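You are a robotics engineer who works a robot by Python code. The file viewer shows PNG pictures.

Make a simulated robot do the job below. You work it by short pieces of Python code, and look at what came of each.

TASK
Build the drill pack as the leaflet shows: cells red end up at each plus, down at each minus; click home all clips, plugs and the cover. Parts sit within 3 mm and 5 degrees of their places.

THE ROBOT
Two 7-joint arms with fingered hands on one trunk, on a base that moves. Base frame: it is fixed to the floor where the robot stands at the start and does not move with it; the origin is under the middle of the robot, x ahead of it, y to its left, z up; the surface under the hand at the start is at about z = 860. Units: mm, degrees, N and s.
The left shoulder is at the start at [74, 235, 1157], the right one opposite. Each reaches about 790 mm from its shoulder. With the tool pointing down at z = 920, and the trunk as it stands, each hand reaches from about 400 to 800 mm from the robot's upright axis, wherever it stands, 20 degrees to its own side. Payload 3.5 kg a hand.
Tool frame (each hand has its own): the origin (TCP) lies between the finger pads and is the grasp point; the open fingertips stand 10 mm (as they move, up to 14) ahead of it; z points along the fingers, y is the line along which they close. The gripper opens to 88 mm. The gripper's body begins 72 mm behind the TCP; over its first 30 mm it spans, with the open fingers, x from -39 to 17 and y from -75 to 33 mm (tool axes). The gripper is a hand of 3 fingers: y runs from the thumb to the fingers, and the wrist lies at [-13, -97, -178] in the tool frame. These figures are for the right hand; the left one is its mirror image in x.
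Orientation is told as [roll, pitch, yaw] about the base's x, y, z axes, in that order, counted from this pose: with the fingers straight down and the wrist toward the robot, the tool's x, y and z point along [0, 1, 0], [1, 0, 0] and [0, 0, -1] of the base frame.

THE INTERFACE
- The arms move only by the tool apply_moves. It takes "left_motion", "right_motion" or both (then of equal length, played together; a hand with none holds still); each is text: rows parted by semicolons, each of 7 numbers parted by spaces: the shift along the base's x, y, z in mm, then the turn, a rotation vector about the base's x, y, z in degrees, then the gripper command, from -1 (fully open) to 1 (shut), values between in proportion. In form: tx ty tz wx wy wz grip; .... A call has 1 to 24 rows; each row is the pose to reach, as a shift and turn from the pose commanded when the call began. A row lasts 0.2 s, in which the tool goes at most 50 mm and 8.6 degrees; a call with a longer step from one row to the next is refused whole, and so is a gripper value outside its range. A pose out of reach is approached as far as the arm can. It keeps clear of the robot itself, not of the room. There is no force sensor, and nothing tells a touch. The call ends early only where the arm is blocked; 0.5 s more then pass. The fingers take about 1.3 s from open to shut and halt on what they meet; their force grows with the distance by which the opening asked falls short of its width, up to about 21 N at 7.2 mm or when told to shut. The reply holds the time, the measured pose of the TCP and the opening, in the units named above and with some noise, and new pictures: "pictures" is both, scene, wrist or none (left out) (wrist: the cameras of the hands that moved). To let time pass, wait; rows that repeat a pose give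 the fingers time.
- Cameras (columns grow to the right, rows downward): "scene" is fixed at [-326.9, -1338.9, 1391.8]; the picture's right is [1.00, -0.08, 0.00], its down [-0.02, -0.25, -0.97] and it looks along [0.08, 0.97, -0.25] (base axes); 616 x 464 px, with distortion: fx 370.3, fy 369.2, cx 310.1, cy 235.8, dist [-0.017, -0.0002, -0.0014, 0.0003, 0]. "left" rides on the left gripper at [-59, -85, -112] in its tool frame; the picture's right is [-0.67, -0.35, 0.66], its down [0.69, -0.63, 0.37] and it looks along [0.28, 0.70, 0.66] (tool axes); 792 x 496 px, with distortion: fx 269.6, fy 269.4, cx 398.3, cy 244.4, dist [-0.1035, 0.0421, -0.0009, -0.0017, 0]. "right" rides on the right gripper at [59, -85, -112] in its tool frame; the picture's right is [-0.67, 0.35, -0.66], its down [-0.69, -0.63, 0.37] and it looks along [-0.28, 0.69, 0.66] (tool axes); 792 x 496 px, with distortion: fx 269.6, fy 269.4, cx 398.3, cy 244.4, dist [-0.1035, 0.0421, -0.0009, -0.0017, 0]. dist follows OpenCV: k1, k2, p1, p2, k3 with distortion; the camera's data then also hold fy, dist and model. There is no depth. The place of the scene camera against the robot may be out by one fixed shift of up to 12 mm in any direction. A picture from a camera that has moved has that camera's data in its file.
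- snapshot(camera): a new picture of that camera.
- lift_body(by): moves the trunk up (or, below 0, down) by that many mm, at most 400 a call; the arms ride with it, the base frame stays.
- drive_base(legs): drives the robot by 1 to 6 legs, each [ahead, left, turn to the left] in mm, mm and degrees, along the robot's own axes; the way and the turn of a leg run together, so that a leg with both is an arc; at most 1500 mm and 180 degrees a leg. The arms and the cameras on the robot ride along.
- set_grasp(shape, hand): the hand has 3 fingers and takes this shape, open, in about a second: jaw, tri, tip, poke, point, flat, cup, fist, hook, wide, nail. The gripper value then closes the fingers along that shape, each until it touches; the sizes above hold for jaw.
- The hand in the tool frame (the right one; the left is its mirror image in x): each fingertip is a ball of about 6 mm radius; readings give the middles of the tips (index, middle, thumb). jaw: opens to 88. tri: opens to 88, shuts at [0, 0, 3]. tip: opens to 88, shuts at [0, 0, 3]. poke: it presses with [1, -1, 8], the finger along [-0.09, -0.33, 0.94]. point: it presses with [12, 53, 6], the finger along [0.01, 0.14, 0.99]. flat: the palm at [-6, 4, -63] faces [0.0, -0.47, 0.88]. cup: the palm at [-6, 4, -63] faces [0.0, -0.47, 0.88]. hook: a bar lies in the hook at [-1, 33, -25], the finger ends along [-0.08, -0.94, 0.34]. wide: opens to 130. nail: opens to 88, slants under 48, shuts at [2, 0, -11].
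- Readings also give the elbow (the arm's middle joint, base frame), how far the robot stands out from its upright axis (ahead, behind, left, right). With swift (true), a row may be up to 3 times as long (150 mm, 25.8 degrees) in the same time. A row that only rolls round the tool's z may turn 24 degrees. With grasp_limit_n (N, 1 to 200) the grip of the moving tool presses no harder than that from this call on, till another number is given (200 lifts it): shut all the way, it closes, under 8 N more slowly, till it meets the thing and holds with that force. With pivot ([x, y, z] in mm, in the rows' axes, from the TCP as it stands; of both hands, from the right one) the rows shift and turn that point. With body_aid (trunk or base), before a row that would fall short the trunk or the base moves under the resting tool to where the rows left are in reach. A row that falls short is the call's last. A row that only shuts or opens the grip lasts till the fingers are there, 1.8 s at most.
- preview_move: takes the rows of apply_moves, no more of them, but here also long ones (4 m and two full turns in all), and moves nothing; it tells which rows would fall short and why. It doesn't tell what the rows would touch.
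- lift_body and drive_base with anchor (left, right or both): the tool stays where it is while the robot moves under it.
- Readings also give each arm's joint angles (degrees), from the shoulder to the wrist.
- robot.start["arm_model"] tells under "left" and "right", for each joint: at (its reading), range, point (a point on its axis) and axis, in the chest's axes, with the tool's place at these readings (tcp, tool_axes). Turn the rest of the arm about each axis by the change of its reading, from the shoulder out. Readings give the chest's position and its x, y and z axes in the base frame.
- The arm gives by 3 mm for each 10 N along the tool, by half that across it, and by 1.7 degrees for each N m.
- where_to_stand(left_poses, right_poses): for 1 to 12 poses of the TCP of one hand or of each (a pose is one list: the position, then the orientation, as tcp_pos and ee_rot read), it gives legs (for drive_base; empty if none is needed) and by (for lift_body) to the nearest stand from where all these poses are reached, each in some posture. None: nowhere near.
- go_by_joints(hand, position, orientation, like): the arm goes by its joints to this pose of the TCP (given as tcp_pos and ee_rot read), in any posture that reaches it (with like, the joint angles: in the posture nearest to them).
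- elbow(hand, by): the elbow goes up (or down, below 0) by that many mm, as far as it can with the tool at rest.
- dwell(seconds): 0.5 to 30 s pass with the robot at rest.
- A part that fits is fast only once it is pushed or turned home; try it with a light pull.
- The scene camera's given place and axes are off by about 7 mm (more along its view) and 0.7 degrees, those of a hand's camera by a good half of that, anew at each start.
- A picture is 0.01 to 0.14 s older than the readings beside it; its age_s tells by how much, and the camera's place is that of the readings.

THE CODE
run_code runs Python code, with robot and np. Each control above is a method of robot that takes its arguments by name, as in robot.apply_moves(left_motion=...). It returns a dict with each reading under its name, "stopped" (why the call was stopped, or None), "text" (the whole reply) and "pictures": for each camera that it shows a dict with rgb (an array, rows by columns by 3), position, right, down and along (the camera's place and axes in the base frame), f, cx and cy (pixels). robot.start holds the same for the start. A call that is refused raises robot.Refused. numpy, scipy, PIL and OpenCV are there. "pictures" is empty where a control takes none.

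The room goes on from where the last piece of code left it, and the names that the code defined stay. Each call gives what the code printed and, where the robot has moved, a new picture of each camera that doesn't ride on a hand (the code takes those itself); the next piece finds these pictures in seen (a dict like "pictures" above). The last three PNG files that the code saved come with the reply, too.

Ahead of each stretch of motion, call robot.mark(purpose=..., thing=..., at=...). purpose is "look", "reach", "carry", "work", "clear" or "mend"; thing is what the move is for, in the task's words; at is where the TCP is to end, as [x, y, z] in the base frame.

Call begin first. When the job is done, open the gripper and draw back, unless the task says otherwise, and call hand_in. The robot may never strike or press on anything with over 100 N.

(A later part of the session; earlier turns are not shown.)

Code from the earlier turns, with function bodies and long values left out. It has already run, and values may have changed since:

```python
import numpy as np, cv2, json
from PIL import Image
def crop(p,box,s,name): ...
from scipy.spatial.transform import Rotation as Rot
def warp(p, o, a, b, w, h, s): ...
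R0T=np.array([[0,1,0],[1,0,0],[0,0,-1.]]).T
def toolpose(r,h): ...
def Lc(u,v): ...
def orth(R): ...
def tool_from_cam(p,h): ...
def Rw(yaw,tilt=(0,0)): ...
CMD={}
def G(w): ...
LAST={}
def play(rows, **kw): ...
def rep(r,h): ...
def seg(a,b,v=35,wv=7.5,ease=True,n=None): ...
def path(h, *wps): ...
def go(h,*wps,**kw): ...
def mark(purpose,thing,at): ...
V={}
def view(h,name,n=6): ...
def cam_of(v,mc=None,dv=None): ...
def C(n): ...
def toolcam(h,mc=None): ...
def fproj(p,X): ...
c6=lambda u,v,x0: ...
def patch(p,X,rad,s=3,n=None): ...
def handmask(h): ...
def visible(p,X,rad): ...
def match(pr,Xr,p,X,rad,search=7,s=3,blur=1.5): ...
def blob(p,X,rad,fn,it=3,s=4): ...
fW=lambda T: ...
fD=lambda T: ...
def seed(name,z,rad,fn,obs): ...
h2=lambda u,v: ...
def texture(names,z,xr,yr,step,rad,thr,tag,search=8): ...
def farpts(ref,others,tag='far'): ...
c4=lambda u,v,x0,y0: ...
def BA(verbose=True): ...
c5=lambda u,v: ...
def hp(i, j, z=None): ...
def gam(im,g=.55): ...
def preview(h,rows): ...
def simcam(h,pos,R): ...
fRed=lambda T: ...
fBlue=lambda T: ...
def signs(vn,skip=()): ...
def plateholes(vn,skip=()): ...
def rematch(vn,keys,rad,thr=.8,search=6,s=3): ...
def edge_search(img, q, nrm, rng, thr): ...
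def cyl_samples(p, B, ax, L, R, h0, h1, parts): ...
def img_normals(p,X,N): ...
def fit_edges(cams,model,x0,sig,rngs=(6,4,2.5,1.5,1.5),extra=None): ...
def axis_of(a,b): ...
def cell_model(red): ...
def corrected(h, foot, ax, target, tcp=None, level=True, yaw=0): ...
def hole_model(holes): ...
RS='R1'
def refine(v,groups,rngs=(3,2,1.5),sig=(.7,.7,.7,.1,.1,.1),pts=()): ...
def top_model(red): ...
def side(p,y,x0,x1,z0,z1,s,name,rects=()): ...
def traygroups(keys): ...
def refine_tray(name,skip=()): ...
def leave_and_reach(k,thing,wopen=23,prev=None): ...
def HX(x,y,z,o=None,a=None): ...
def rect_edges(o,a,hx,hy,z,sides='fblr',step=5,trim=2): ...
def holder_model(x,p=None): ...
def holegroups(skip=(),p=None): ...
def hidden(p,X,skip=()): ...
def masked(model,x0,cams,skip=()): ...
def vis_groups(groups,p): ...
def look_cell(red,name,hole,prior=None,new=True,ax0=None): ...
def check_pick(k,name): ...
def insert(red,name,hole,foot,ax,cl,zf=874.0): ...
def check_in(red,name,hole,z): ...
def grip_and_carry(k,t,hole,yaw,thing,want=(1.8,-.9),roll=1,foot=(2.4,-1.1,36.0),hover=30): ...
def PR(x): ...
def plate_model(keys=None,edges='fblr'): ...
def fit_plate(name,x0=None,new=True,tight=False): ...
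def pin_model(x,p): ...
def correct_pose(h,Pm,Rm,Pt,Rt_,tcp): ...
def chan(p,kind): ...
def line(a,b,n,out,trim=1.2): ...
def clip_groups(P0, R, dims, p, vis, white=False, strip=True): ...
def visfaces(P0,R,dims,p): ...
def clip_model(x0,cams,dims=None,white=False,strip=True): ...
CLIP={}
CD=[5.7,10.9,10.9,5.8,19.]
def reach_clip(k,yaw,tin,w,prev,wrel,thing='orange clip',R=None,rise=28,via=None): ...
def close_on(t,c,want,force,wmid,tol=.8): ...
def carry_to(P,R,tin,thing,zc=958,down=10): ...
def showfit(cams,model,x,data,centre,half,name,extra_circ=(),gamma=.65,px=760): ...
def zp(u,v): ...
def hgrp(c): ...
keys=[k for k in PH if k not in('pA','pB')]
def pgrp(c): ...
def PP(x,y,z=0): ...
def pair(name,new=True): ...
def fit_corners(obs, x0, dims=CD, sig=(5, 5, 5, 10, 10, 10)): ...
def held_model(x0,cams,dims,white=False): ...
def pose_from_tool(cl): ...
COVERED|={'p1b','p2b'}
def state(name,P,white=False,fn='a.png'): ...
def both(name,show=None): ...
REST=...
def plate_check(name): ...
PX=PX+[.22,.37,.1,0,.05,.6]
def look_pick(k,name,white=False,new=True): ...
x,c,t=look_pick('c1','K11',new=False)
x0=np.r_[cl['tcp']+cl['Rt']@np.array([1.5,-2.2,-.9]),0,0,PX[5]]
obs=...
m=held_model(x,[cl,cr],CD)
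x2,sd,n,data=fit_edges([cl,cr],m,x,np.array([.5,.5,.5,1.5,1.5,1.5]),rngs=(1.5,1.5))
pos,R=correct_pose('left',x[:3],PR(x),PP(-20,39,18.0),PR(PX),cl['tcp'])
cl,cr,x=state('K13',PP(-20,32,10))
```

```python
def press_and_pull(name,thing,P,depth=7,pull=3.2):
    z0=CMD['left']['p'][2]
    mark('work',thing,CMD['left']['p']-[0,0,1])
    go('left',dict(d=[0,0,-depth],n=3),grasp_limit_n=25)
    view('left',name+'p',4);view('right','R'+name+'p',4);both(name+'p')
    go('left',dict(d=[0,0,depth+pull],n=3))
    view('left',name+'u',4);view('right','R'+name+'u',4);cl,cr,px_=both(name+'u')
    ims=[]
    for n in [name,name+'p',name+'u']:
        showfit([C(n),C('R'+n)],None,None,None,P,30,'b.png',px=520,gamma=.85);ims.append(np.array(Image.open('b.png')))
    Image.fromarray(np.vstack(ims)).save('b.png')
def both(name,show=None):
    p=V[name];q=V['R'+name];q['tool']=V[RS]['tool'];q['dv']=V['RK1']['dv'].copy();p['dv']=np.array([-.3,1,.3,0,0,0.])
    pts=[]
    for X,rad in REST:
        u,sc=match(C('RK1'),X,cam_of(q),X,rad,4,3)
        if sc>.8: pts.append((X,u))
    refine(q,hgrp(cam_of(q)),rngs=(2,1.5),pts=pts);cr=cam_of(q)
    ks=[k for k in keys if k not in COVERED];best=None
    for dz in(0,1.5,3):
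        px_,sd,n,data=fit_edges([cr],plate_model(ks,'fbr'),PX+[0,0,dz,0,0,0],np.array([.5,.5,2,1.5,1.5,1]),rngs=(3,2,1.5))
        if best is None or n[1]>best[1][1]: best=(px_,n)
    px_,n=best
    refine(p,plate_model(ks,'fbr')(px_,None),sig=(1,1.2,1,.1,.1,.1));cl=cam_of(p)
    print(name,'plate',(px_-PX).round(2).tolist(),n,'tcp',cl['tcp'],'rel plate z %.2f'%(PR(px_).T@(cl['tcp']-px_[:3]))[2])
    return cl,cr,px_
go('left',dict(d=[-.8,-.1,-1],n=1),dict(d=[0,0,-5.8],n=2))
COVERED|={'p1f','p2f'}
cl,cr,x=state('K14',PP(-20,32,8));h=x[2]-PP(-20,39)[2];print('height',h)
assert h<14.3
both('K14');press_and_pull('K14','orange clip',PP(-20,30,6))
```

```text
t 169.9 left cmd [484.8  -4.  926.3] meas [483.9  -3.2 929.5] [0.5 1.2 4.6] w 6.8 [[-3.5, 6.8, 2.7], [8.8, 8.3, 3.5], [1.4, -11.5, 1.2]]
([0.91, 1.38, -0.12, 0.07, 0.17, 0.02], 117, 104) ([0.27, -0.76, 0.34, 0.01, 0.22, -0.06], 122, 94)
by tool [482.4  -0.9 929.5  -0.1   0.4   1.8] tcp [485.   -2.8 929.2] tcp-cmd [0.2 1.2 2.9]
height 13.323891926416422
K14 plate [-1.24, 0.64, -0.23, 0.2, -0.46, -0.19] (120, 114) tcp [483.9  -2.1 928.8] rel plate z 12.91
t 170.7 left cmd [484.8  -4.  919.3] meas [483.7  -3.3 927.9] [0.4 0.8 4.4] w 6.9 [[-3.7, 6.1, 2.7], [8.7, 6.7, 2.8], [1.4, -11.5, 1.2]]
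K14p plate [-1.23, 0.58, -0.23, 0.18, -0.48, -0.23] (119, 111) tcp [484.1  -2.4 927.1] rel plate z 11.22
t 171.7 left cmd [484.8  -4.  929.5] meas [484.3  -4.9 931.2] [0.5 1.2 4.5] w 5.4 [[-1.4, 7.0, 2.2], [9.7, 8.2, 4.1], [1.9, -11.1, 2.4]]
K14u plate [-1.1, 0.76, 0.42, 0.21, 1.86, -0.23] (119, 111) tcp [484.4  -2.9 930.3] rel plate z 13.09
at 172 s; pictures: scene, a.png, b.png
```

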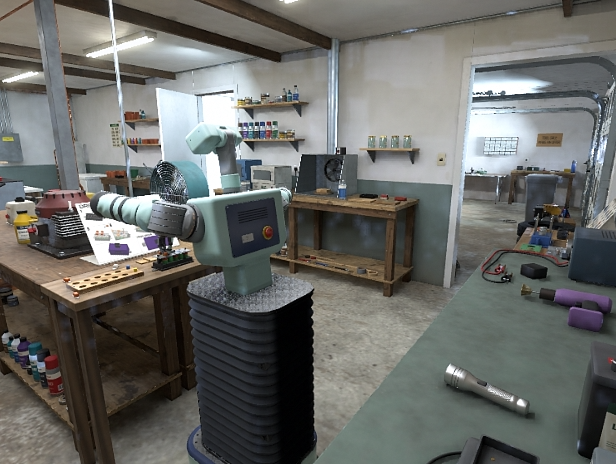

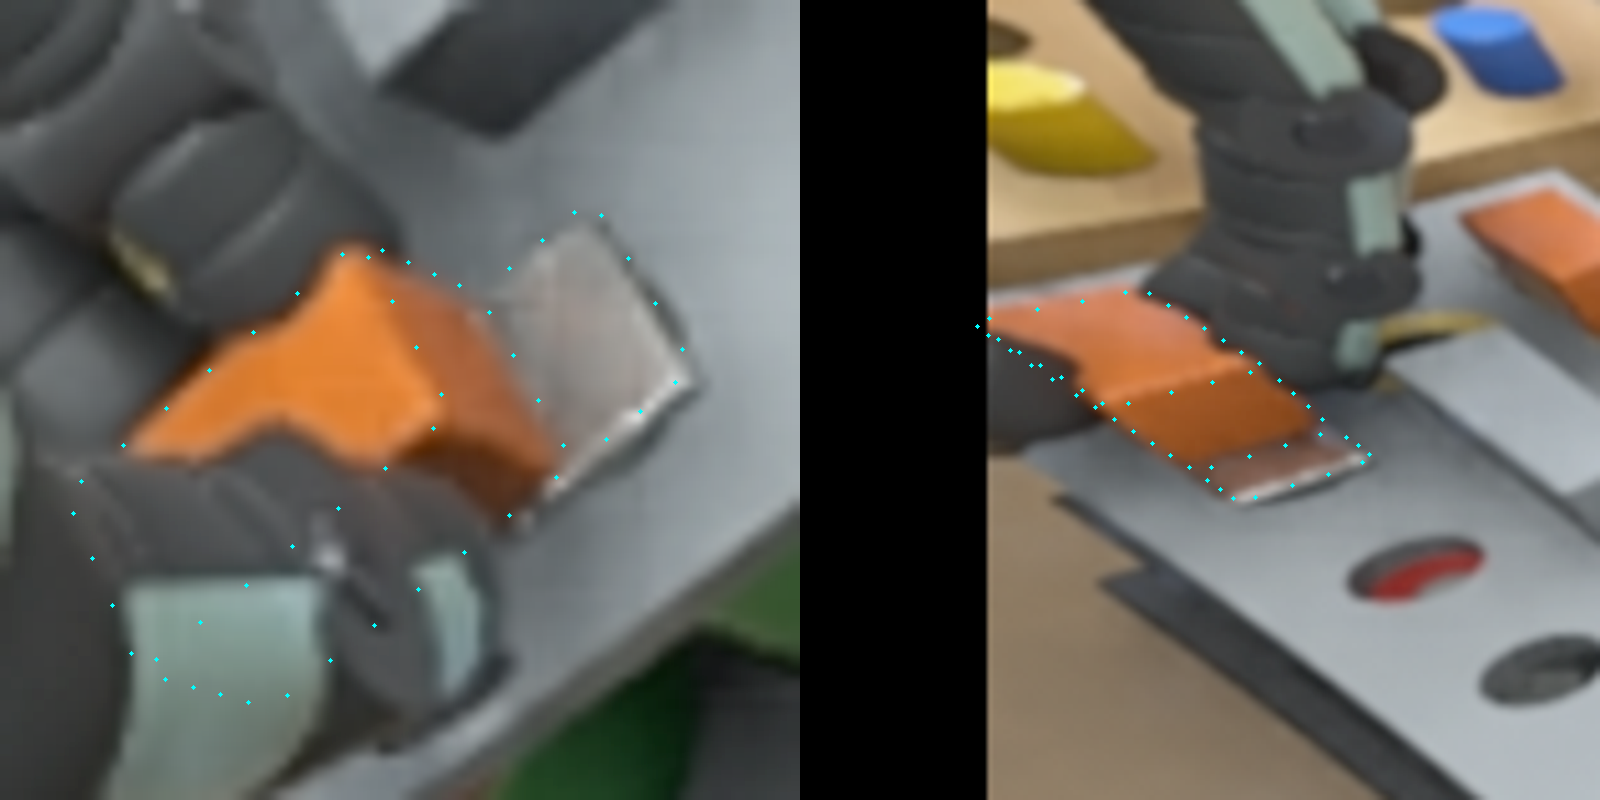

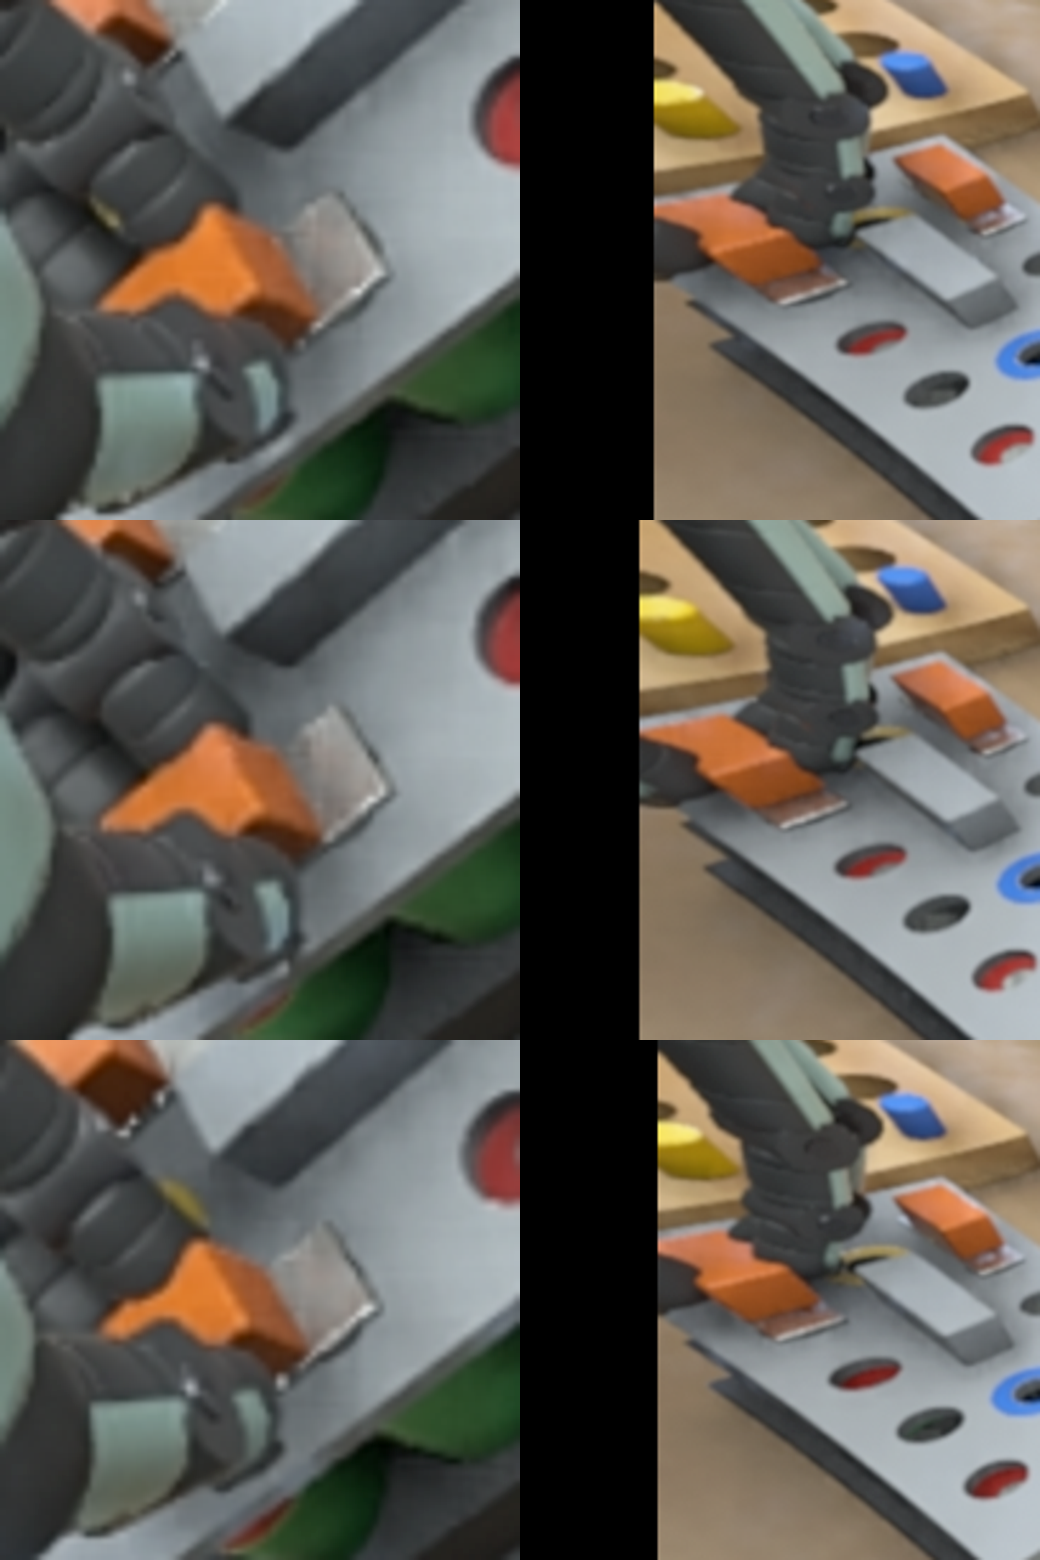

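```python
go('left',dict(d=[0,0,-3.0],n=1))
p0=CMD['left']['p'];mark('clear','orange clip',p0+[0,0,35])
go('left',dict(w=17,n=1),dict(d=[0,0,8],n=1),dict(d=[0,4,18],n=1),dict(d=[5,25,10],n=1))
mark('reach','orange clip',CLIP['c3'][:3])
r=robot.set_grasp(shape='tip',hand='left');LAST['r']=r;CMD['left']['w']=88;rep(r,'left');print(r['left_shape'])
view('left','K15');view('right','RK15');px_,cr=plate_check('RK15')
crop(V['K15'],(250,130,700,460),3,'a.png');crop(V['RK15'],(0,0,400,400),3,'b.png')
```

```text
t 172.3 left cmd [484.8  -4.  926.5] meas [484.3  -4.5 928.8] [0.5 1.1 4.4] w 5.1 [[-1.4, 7.0, 2.2], [9.7, 8.2, 4.1], [1.9, -11.1, 2.4]]
t 174.5 left cmd [489.8  25.  962.5] meas [488.4  25.7 964.7] [0.6 1.2 4.5] w 16.5 [[-4.9, 13.9, 2.3], [9.9, 14.7, 3.5], [-0.2, -15.2, 2.6]]
t 175.4 left cmd [489.8  25.  962.5] meas [488.3  26.  964.7] [0.6 1.1 4.6] w 79.5 [[-0.9, 45.6, 2.4], [7.6, -3.4, -37.1], [0.0, -49.0, 2.1]]
tip
plate [501.74, -38.45, 915.57, 0.42, 0.21, 0.88] (120, 117)
at 176 s; pictures: scene, a.png, b.png
```

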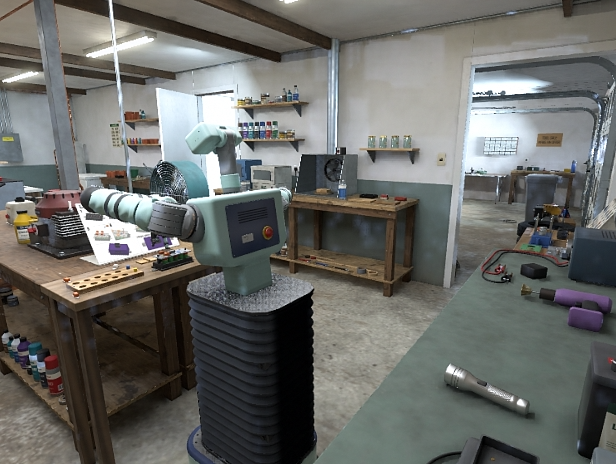

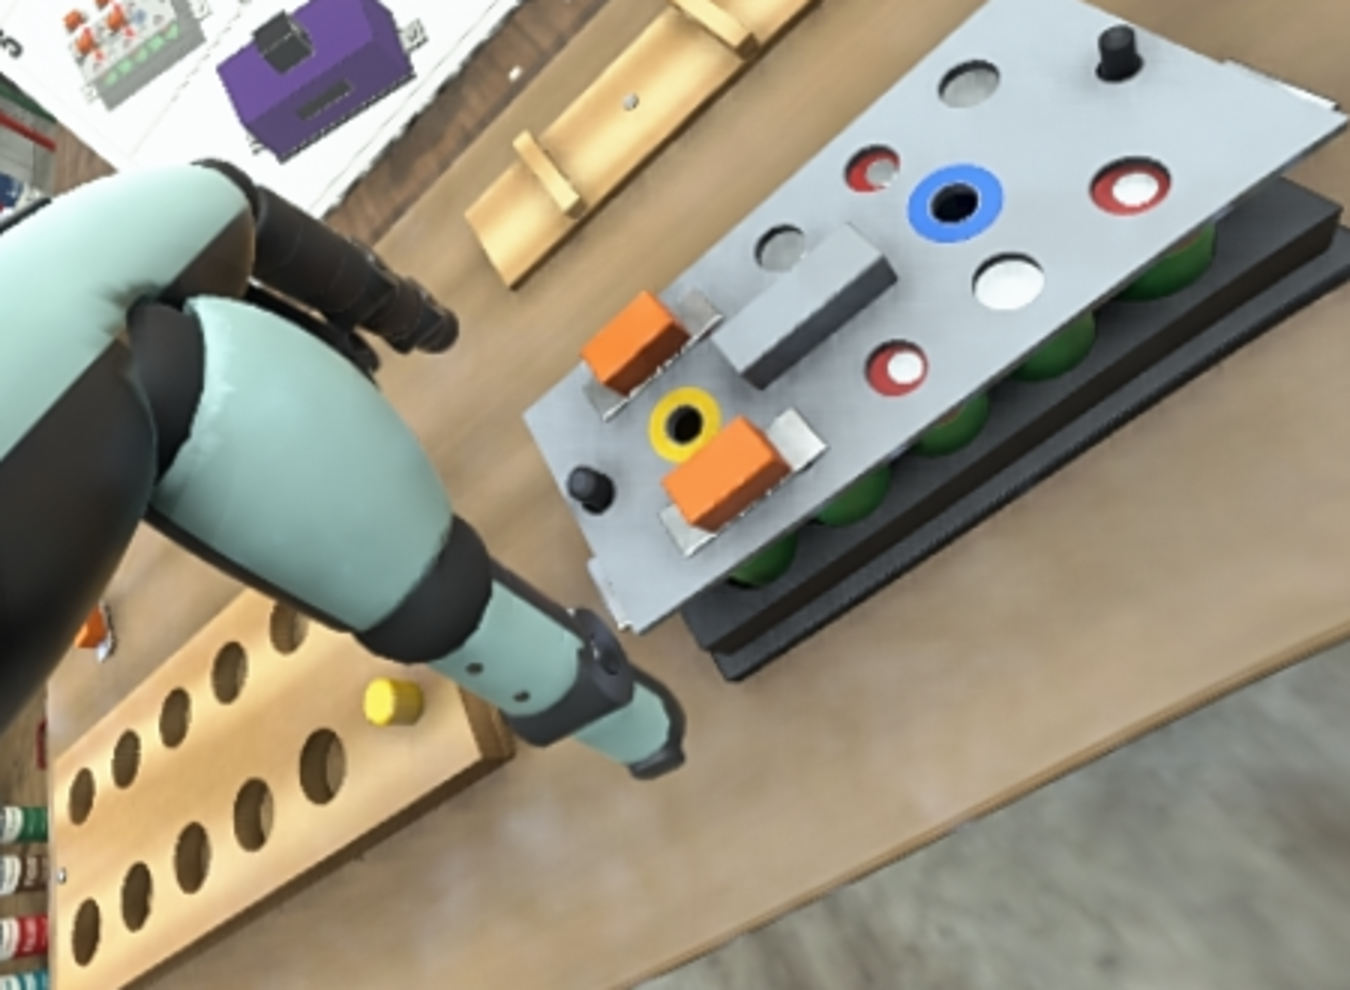

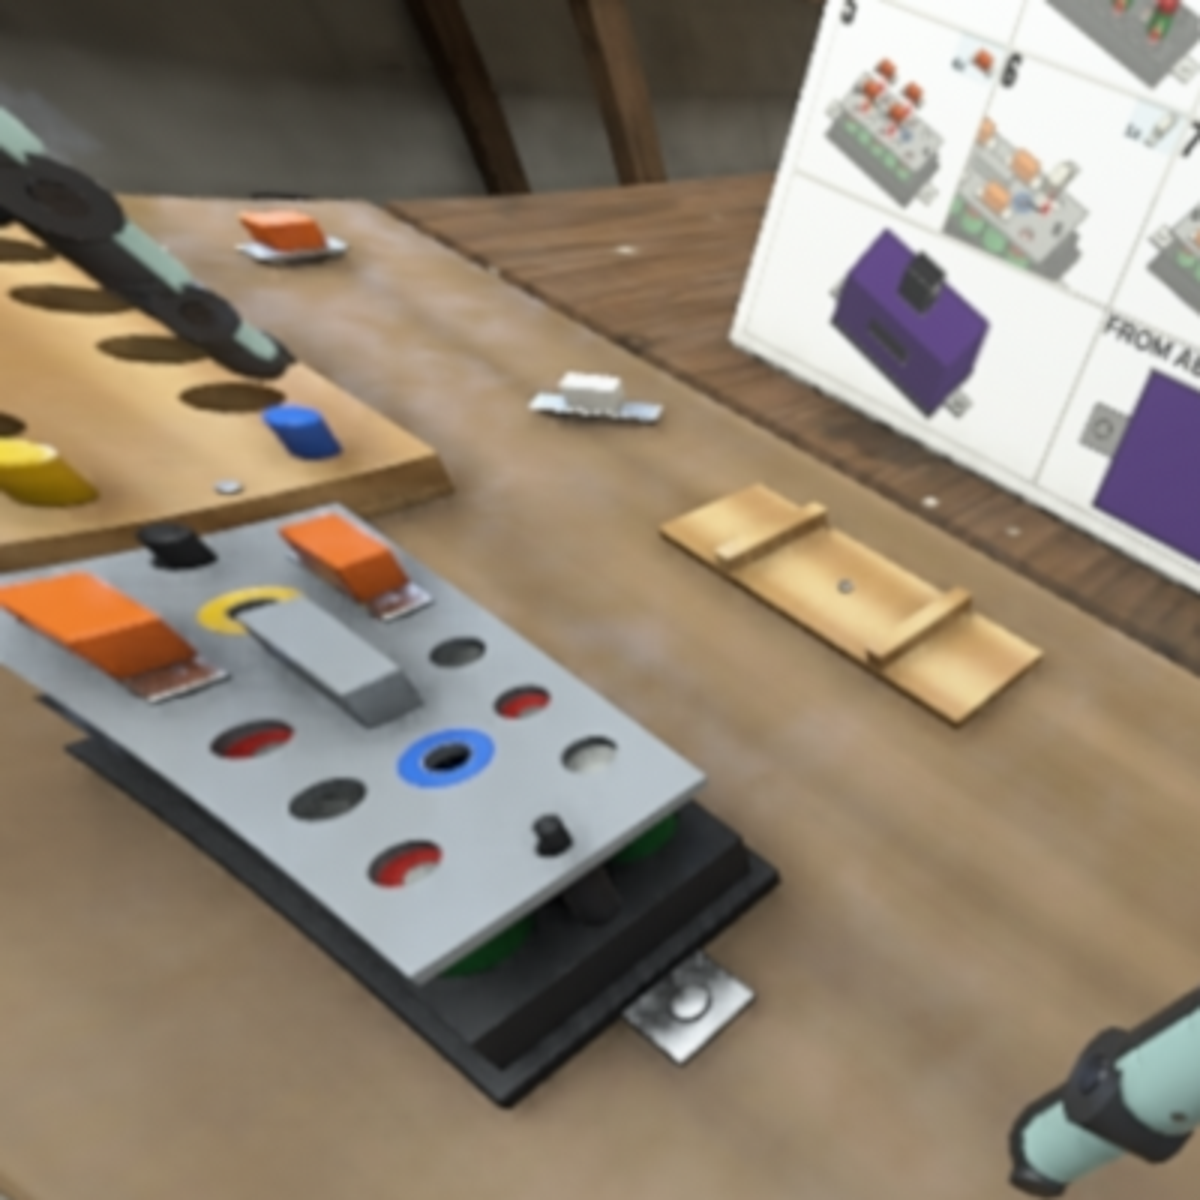

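```python
def refit_plate(name,show=False):
    global PX
    px_,cr=plate_check('R'+name);p=V[name];p['dv']=np.array([-.3,1,.3,0,0,0.])
    ks=[k for k in keys if k not in COVERED]
    for it in range(3):
        refine(p,hgrp(cam_of(p))+plate_model(ks,'fbr')(px_,None),sig=(1,1.2,1,.1,.1,.1));cl=cam_of(p)
        px_,sd,n,data=fit_edges([cl,cr],plate_model(ks,'fbr'),px_,np.array([1,1,1,1,1,1]),rngs=(2,1.5))
    print('PX',px_.round(2).tolist(),n);PX=px_;return cl,cr
cl,cr=refit_plate('K15')
for P_ in [PP(20,39,13),PP(-20,39,13)]:
    x0=np.r_[P_,0,0,PX[5]];m=held_model(x0,[cl,cr],CD)
    x,sd,n,data=fit_edges([cl,cr],m,x0,np.array([1.5,1.5,1.5,3,3,3]),rngs=(3,2,1.5));print(PR(PX).T@(x[:3]-PX[:3]),x[3:]-PX[3:],n)
CLIP['c3'][:3]+=[-.5,.5,-.4]
reach_clip('c3',14,[0,-1.5,-1.4],37,None,None)
x,c,t=look_pick('c3','K16')
```

```text
plate [501.74, -38.45, 915.57, 0.42, 0.21, 0.88] (120, 117)
PX [501.77, -38.44, 915.55, 0.35, 0.4, 0.89] (242, 232)
[19.8 38.7 13.9] [ 0.2 -1.5  1.4] (77, 57)
[-20.2  38.3  13.7] [3.3 0.5 2.6] (85, 62)
t 179.3 left cmd [643.4 337.7 876.2] meas [642.8 337.6 878.3] [-0.1  0.  13.9] w 35.7 [[-0.1, 24.8, 4.3], [8.2, -3.1, -40.1], [0.4, -25.1, 2.2]]
clip [641.6 338.8 878.2  -0.    0.  -75.6] (39, 30) shift [ 0.3  0.7 -0.2 -0.   0.   0.4] in tool [ 1.2 -0.1 -0.3] tcp [641.9 337.7 877.9] yaw [ 0.   0.  13.9]
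at 179 s; pictures: scene, b.png
```

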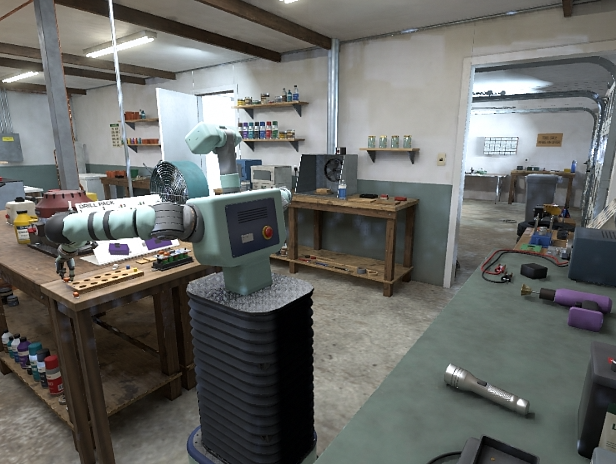

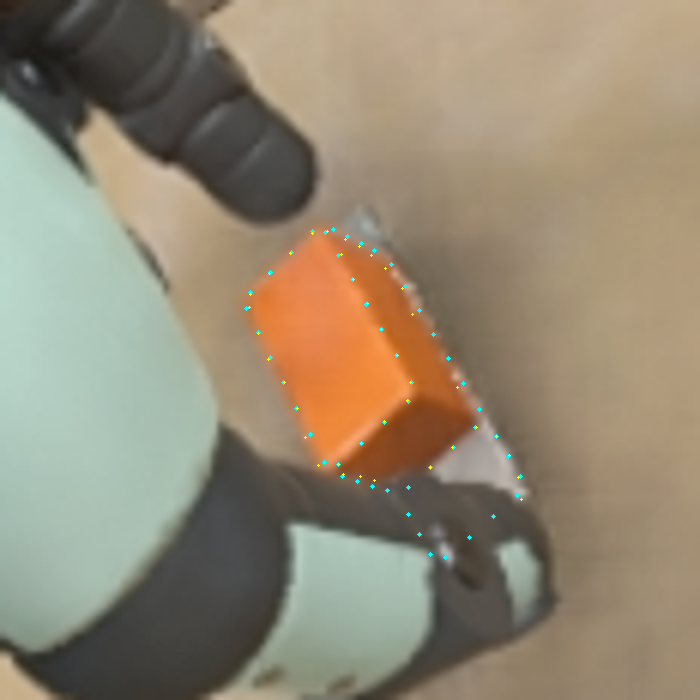

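```python
close_on(t,c,[0,-.5,-1.3],12,32)
view('left','K17');showfit([C('K17')],None,None,None,x[:3]-[0,0,5],34,'b.png',px=700,gamma=.85)
assert 15<LAST['r']['left_gripper_width']<24
carry_to(PP(20,-13,23),Rw(PX[5]-90),[0,-.8,-1.0],'orange clip')
cl,cr=pair('K18')
x0=np.r_[cl['tcp']+cl['Rt']@np.array([0,-.8,-1.0]),0,0,PX[5]]
showfit([cl,cr],None,None,None,x0[:3]+[0,0,-8],28,'a.png',px=800,gamma=.8)
crop(cl,(0,0,792,496),2,'c.png')
```

```text
t 181.0 left cmd [643.6 338.8 875.3] meas [643.9 337.8 878.6] [-0.1  0.  13.9] w 17.8 [[-0.4, 12.6, 3.5], [6.5, -2.9, -43.8], [0.2, -15.9, 1.6]]
t 186.2 left cmd [522.8 -52.9 935.5] meas [522.1 -53.1 937.6] [ -0.3  -0.2 -89. ] w 17.6 [[-0.4, 12.6, 3.5], [7.2, -2.0, -49.0], [0.2, -15.9, 1.6]]
([-1.04, 0.4, -0.15, 0.17, -0.01, -0.12], 97, 88) ([-0.88, -0.34, 0.32, -0.02, 0.03, -0.11], 147, 135)
at 186 s; pictures: scene, b.png, a.png, c.png
```

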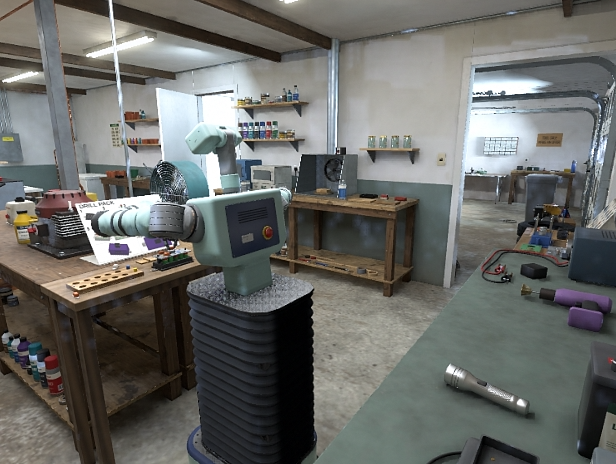

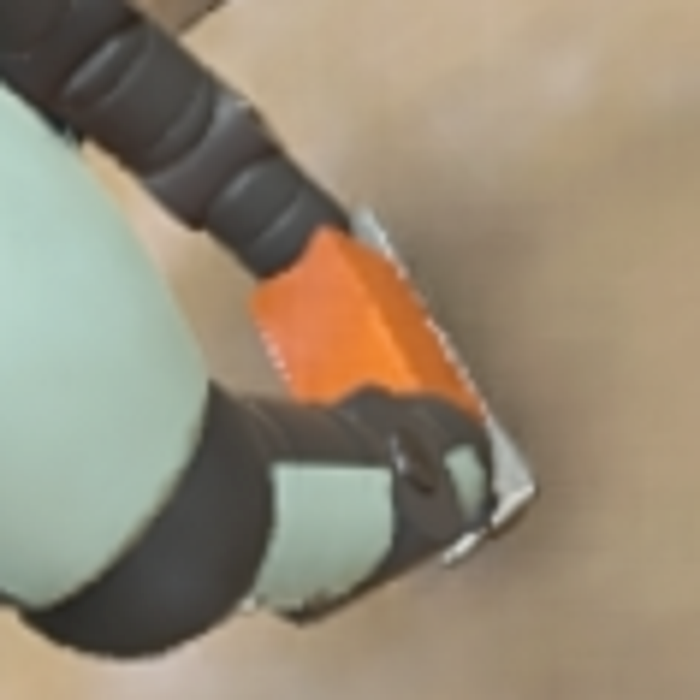

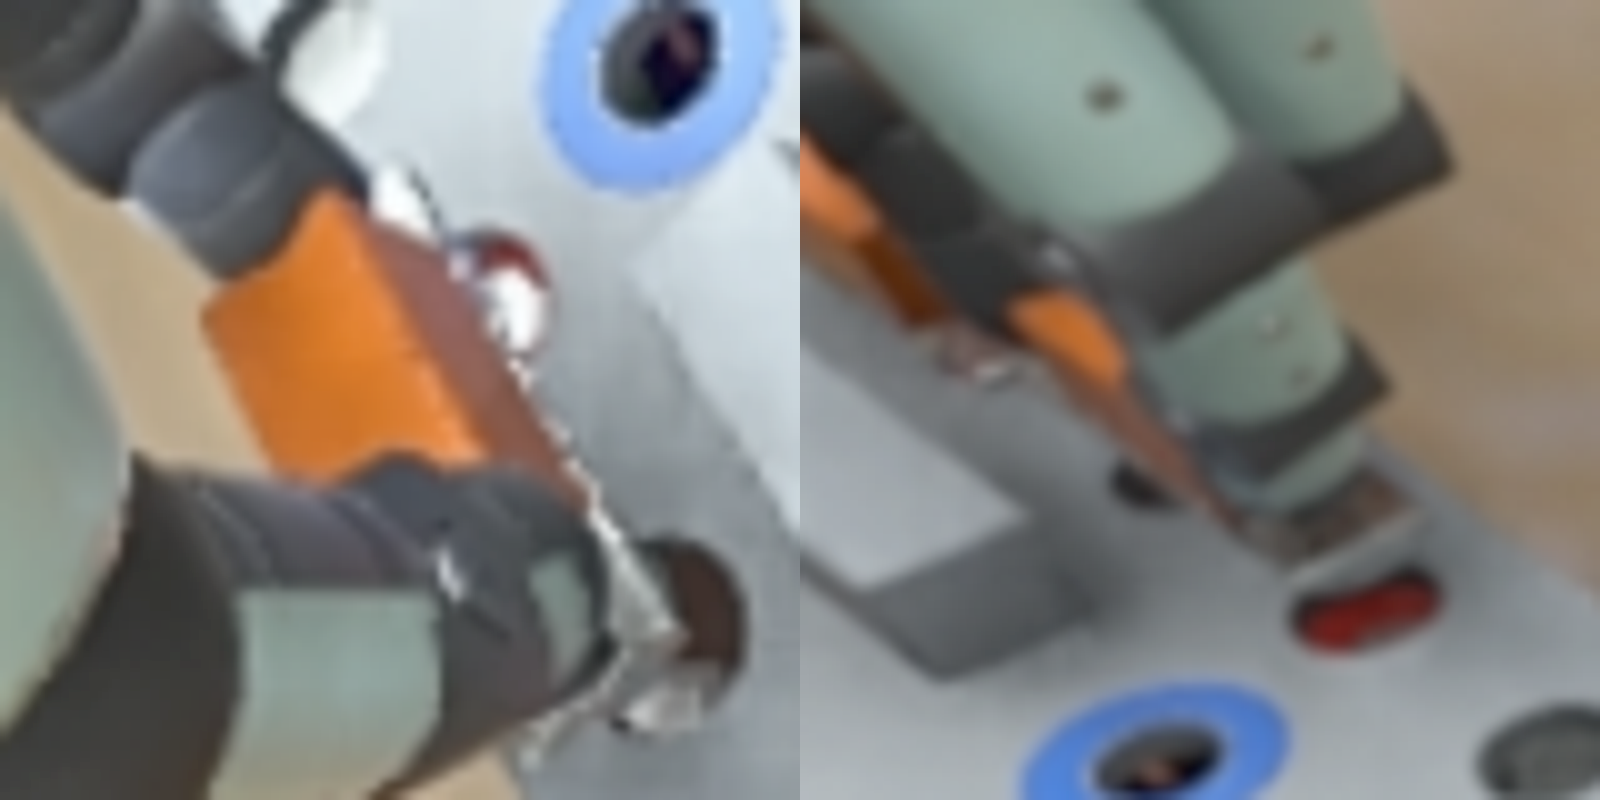

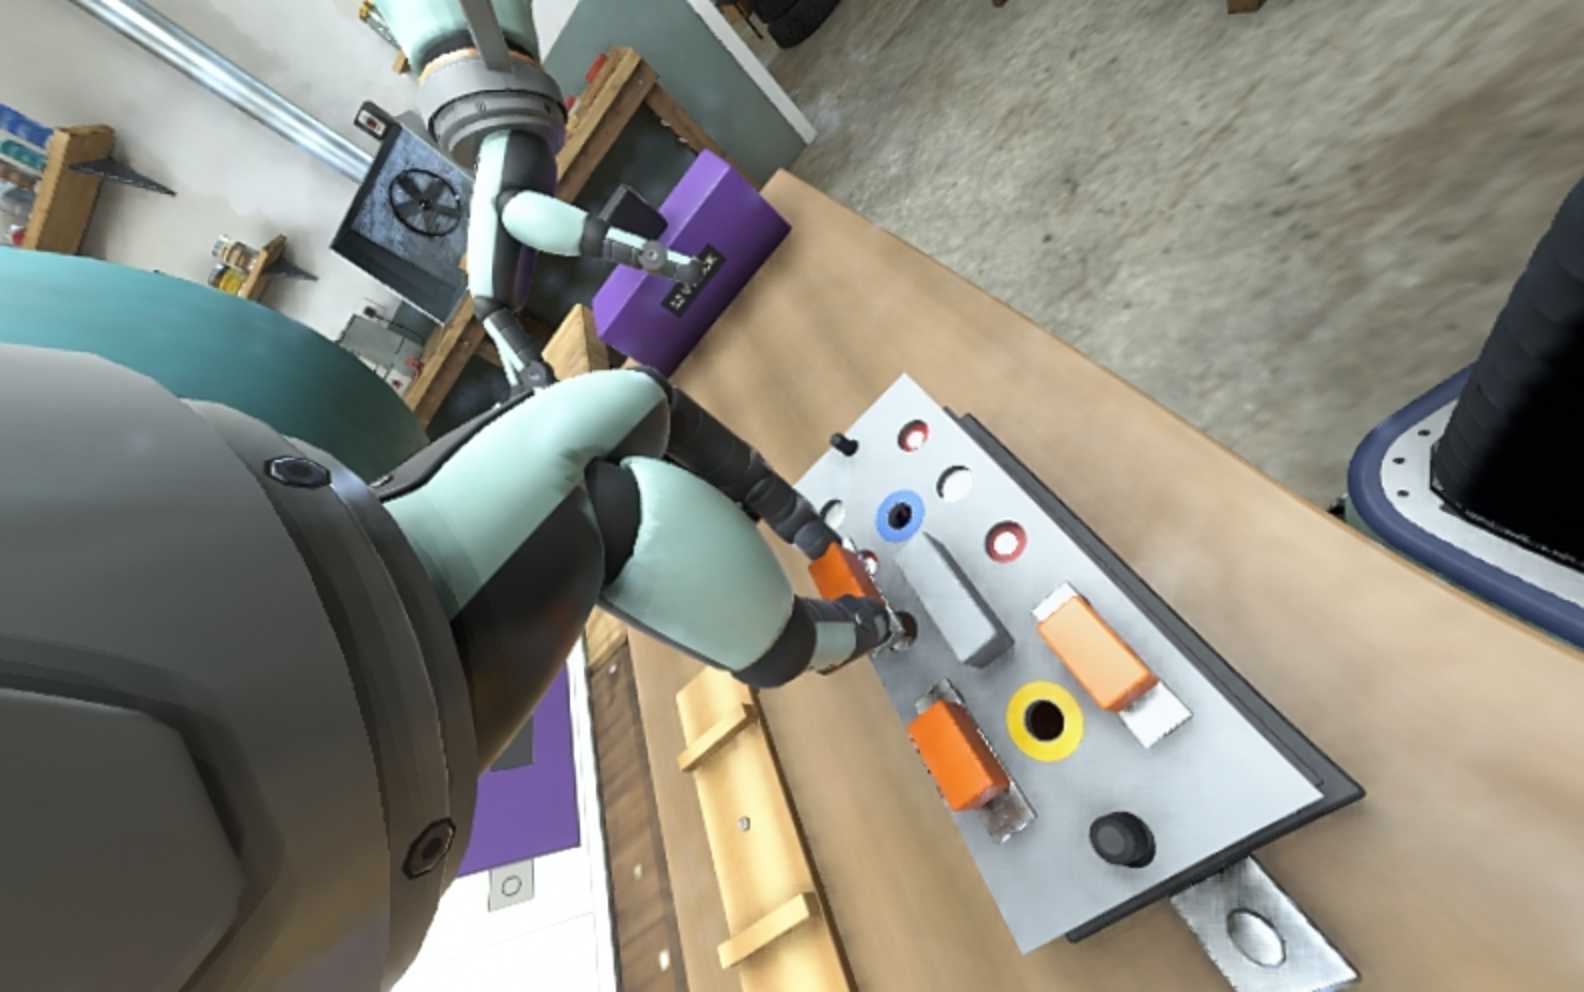

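```python
obs=[(cl,(-1,'t',-1),zp(328,185)),(cl,(1,'t',-1),zp(200,315)),(cl,(-1,'s',-1),zp(398,162)),(cl,(-1,'s',1),zp(685,635)),(cl,(1,'s',1),zp(528,765)),
(cr,(-1,'t',1),zp(1003,305)),(cr,(-1,'t',-1),zp(1118,388)),(cr,(-1,'s',-1),zp(1292,575)),(cr,(1,'s',-1),zp(1422,512))]
x=fit_corners(obs,x0,sig=(5,5,5,5,8,5))
m=held_model(x,[cl,cr],CD)
showfit([cl,cr],m,x,None,x0[:3]+[0,0,-8],28,'a.png',px=800,gamma=.8,extra_circ=[(x[:3]+PR(x)@np.array([0,s_*13,-17]),5,PR(x)[:,2]) for s_ in(1,-1)])
print('feet',x[:3]+PR(x)@np.array([0,0,-17]),'target',PP(20,-13),PX[5],'in tool',cl['Rt'].T@(x[:3]-cl['tcp']))
```

```text
corners [522.3, -50.13, 938.31, 0.76, 1.03, 1.19] [ 0.6  0.6  0.4  0.3 -0.5 -0.9 -0.6 -0.1 -0.1 -0.1 -0.2  0.1  6.2  5.1 -1.  -0.1 -0.  -0.7]
feet [522.  -49.9 921.3] target [522.  -51.1 915.3] 0.8889633167227904 in tool [ 0.2 -1.9 -0.5]
at 186 s; pictures: a.png
```

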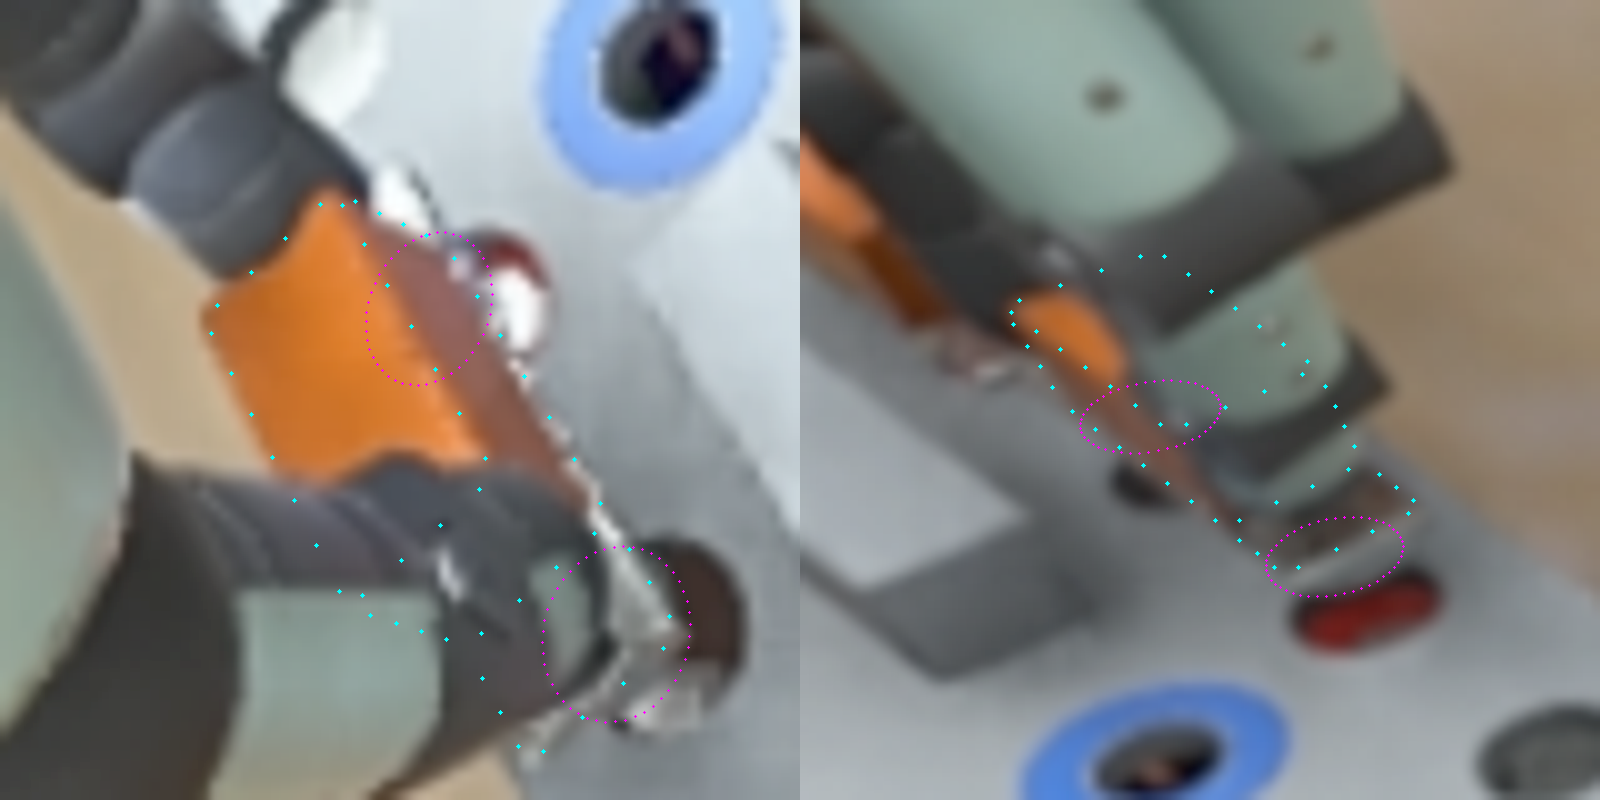

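```python
x=fit_corners(obs[:6]+obs[7:],x0,sig=(5,5,5,5,8,5))
tin=cl['Rt'].T@(x[:3]-cl['tcp']);Rin=cl['Rt'].T@PR(x)
pos,R=correct_pose('left',x[:3],PR(x),PP(20,-13,18.0),PR(PX),cl['tcp'])
go('left',dict(p=pos,R=R,n=2))
cl,cr,x=state('K19',PP(20,-13,8));print(x[:3]-PP(20,-13))
```

```text
corners [522.37, -50.27, 938.19, 1.83, 1.02, 1.68] [ 0.6  0.7  0.5  0.5 -0.2 -0.4 -0.7 -0.3 -0.1 -0.1 -0.1  0.1 -0.5  0.2  0.4 -0.4]
t 186.8 left cmd [522.6 -53.8 930.7] meas [522.9 -53.9 933.6] [  0.7  -1.2 -90. ] w 17.6 [[-0.4, 12.6, 3.5], [7.2, -2.0, -49.0], [0.2, -15.9, 1.6]]
([-1.29, 1.42, 0.11, 0.16, 0.04, -0.03], 92, 86) ([-0.93, -0.31, 0.35, -0.03, 0.06, -0.13], 140, 133)
by tool [522.1 -51.  933.4   0.7   0.2   0.6] tcp [521.8 -52.8 933. ] tcp-cmd [-0.8  1.   2.3]
[ 0.1  0.1 18. ]
at 187 s; pictures: scene, a.png
```

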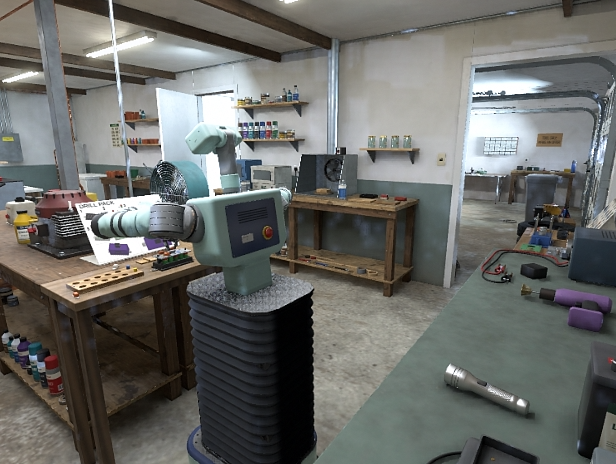

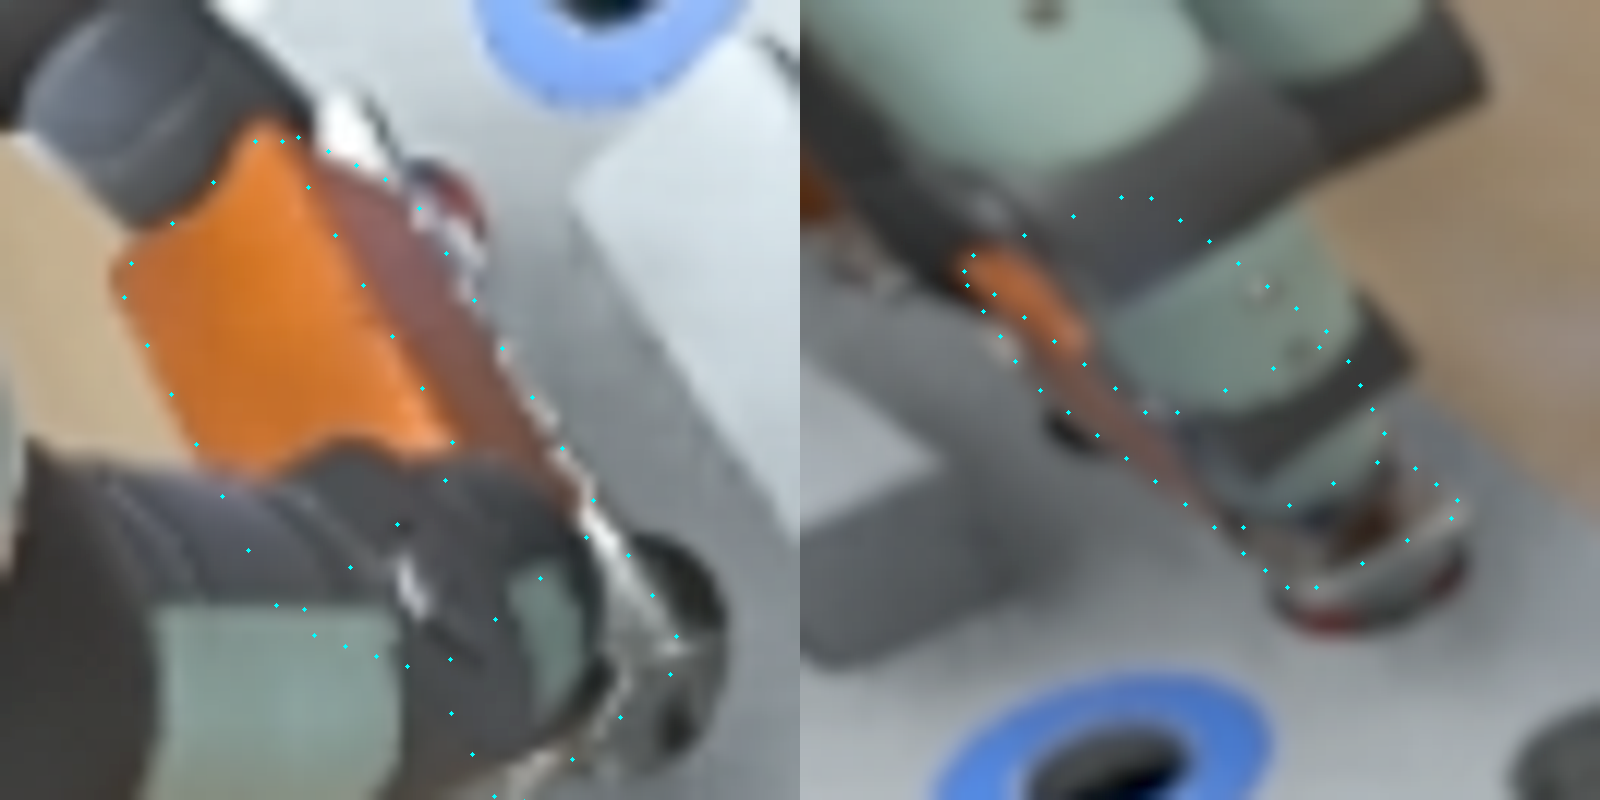

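```python
def press_and_pull(name,thing,P,depth=7,pull=3.5,force=18,half=30):
    mark('work',thing,CMD['left']['p']-[0,0,1])
    go('left',dict(d=[0,0,-depth],n=3),grasp_limit_n=force)
    view('left',name+'p',4);view('right','R'+name+'p',4);both(name+'p')
    go('left',dict(d=[0,0,depth+pull],n=3))
    view('left',name+'u',4);view('right','R'+name+'u',4);cl,cr,px_=both(name+'u')
    ims=[]
    for n in [name,name+'p',name+'u']:
        showfit([C(n),C('R'+n)],None,None,None,P,half,'b.png',px=520,gamma=.85);ims.append(np.array(Image.open('b.png')))
    Image.fromarray(np.vstack(ims)).save('b.png')
go('left',dict(d=[0,0,-5.6],n=2))
COVERED|={'p3b','p4b'}
cl,cr,x=state('K20',PP(20,-13,8));h=x[2]-PP(20,-13)[2];print('height',h)
assert h<14.5
both('K20');press_and_pull('K20','orange clip',PP(20,-13,6))
```

```text
t 187.5 left cmd [522.6 -53.8 925.1] meas [521.6 -53.4 929.5] [  0.6  -1.2 -89.9] w 17.6 [[-0.4, 12.6, 3.5], [7.2, -2.0, -49.0], [0.2, -15.9, 1.6]]
([-0.26, 1.29, -0.57, 0.09, -0.03, -0.03], 88, 81) ([-1.33, -0.01, 0.88, -0.03, -0.09, -0.08], 134, 115)
by tool [521.4 -50.7 928.7   0.7   0.1   0.7] tcp [521.1 -52.4 928.3] tcp-cmd [-1.4  1.4  3.2]
height 13.33597776098975
K20 plate [0.28, -0.42, -0.19, 0.16, 0.05, -0.12] (87, 87) tcp [521.4 -52.8 928.2] rel plate z 13.06
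t 188.3 left cmd [522.6 -53.8 918.1] meas [522.  -53.6 927.1] [  0.7  -1.4 -89.5] w 18.2 [[-2.4, 13.6, 2.7], [7.2, -2.0, -49.0], [-0.4, -14.6, 1.9]]
K20p plate [0.19, -0.32, -0.07, 0.25, 0.06, -0.17] (87, 87) tcp [522.4 -52.8 926.3] rel plate z 11.09
t 189.2 left cmd [522.6 -53.8 928.6] meas [522.7 -54.  931.6] [  0.5  -1.2 -89.6] w 17.4 [[-2.4, 13.6, 2.7], [7.2, -2.0, -49.0], [-1.6, -16.1, 2.2]]
K20u plate [0.16, -0.07, 0.16, 0.14, -1.81, -0.21] (89, 87) tcp [523.  -52.9 928.8] rel plate z 12.66
at 189 s; pictures: scene, a.png, b.png
```

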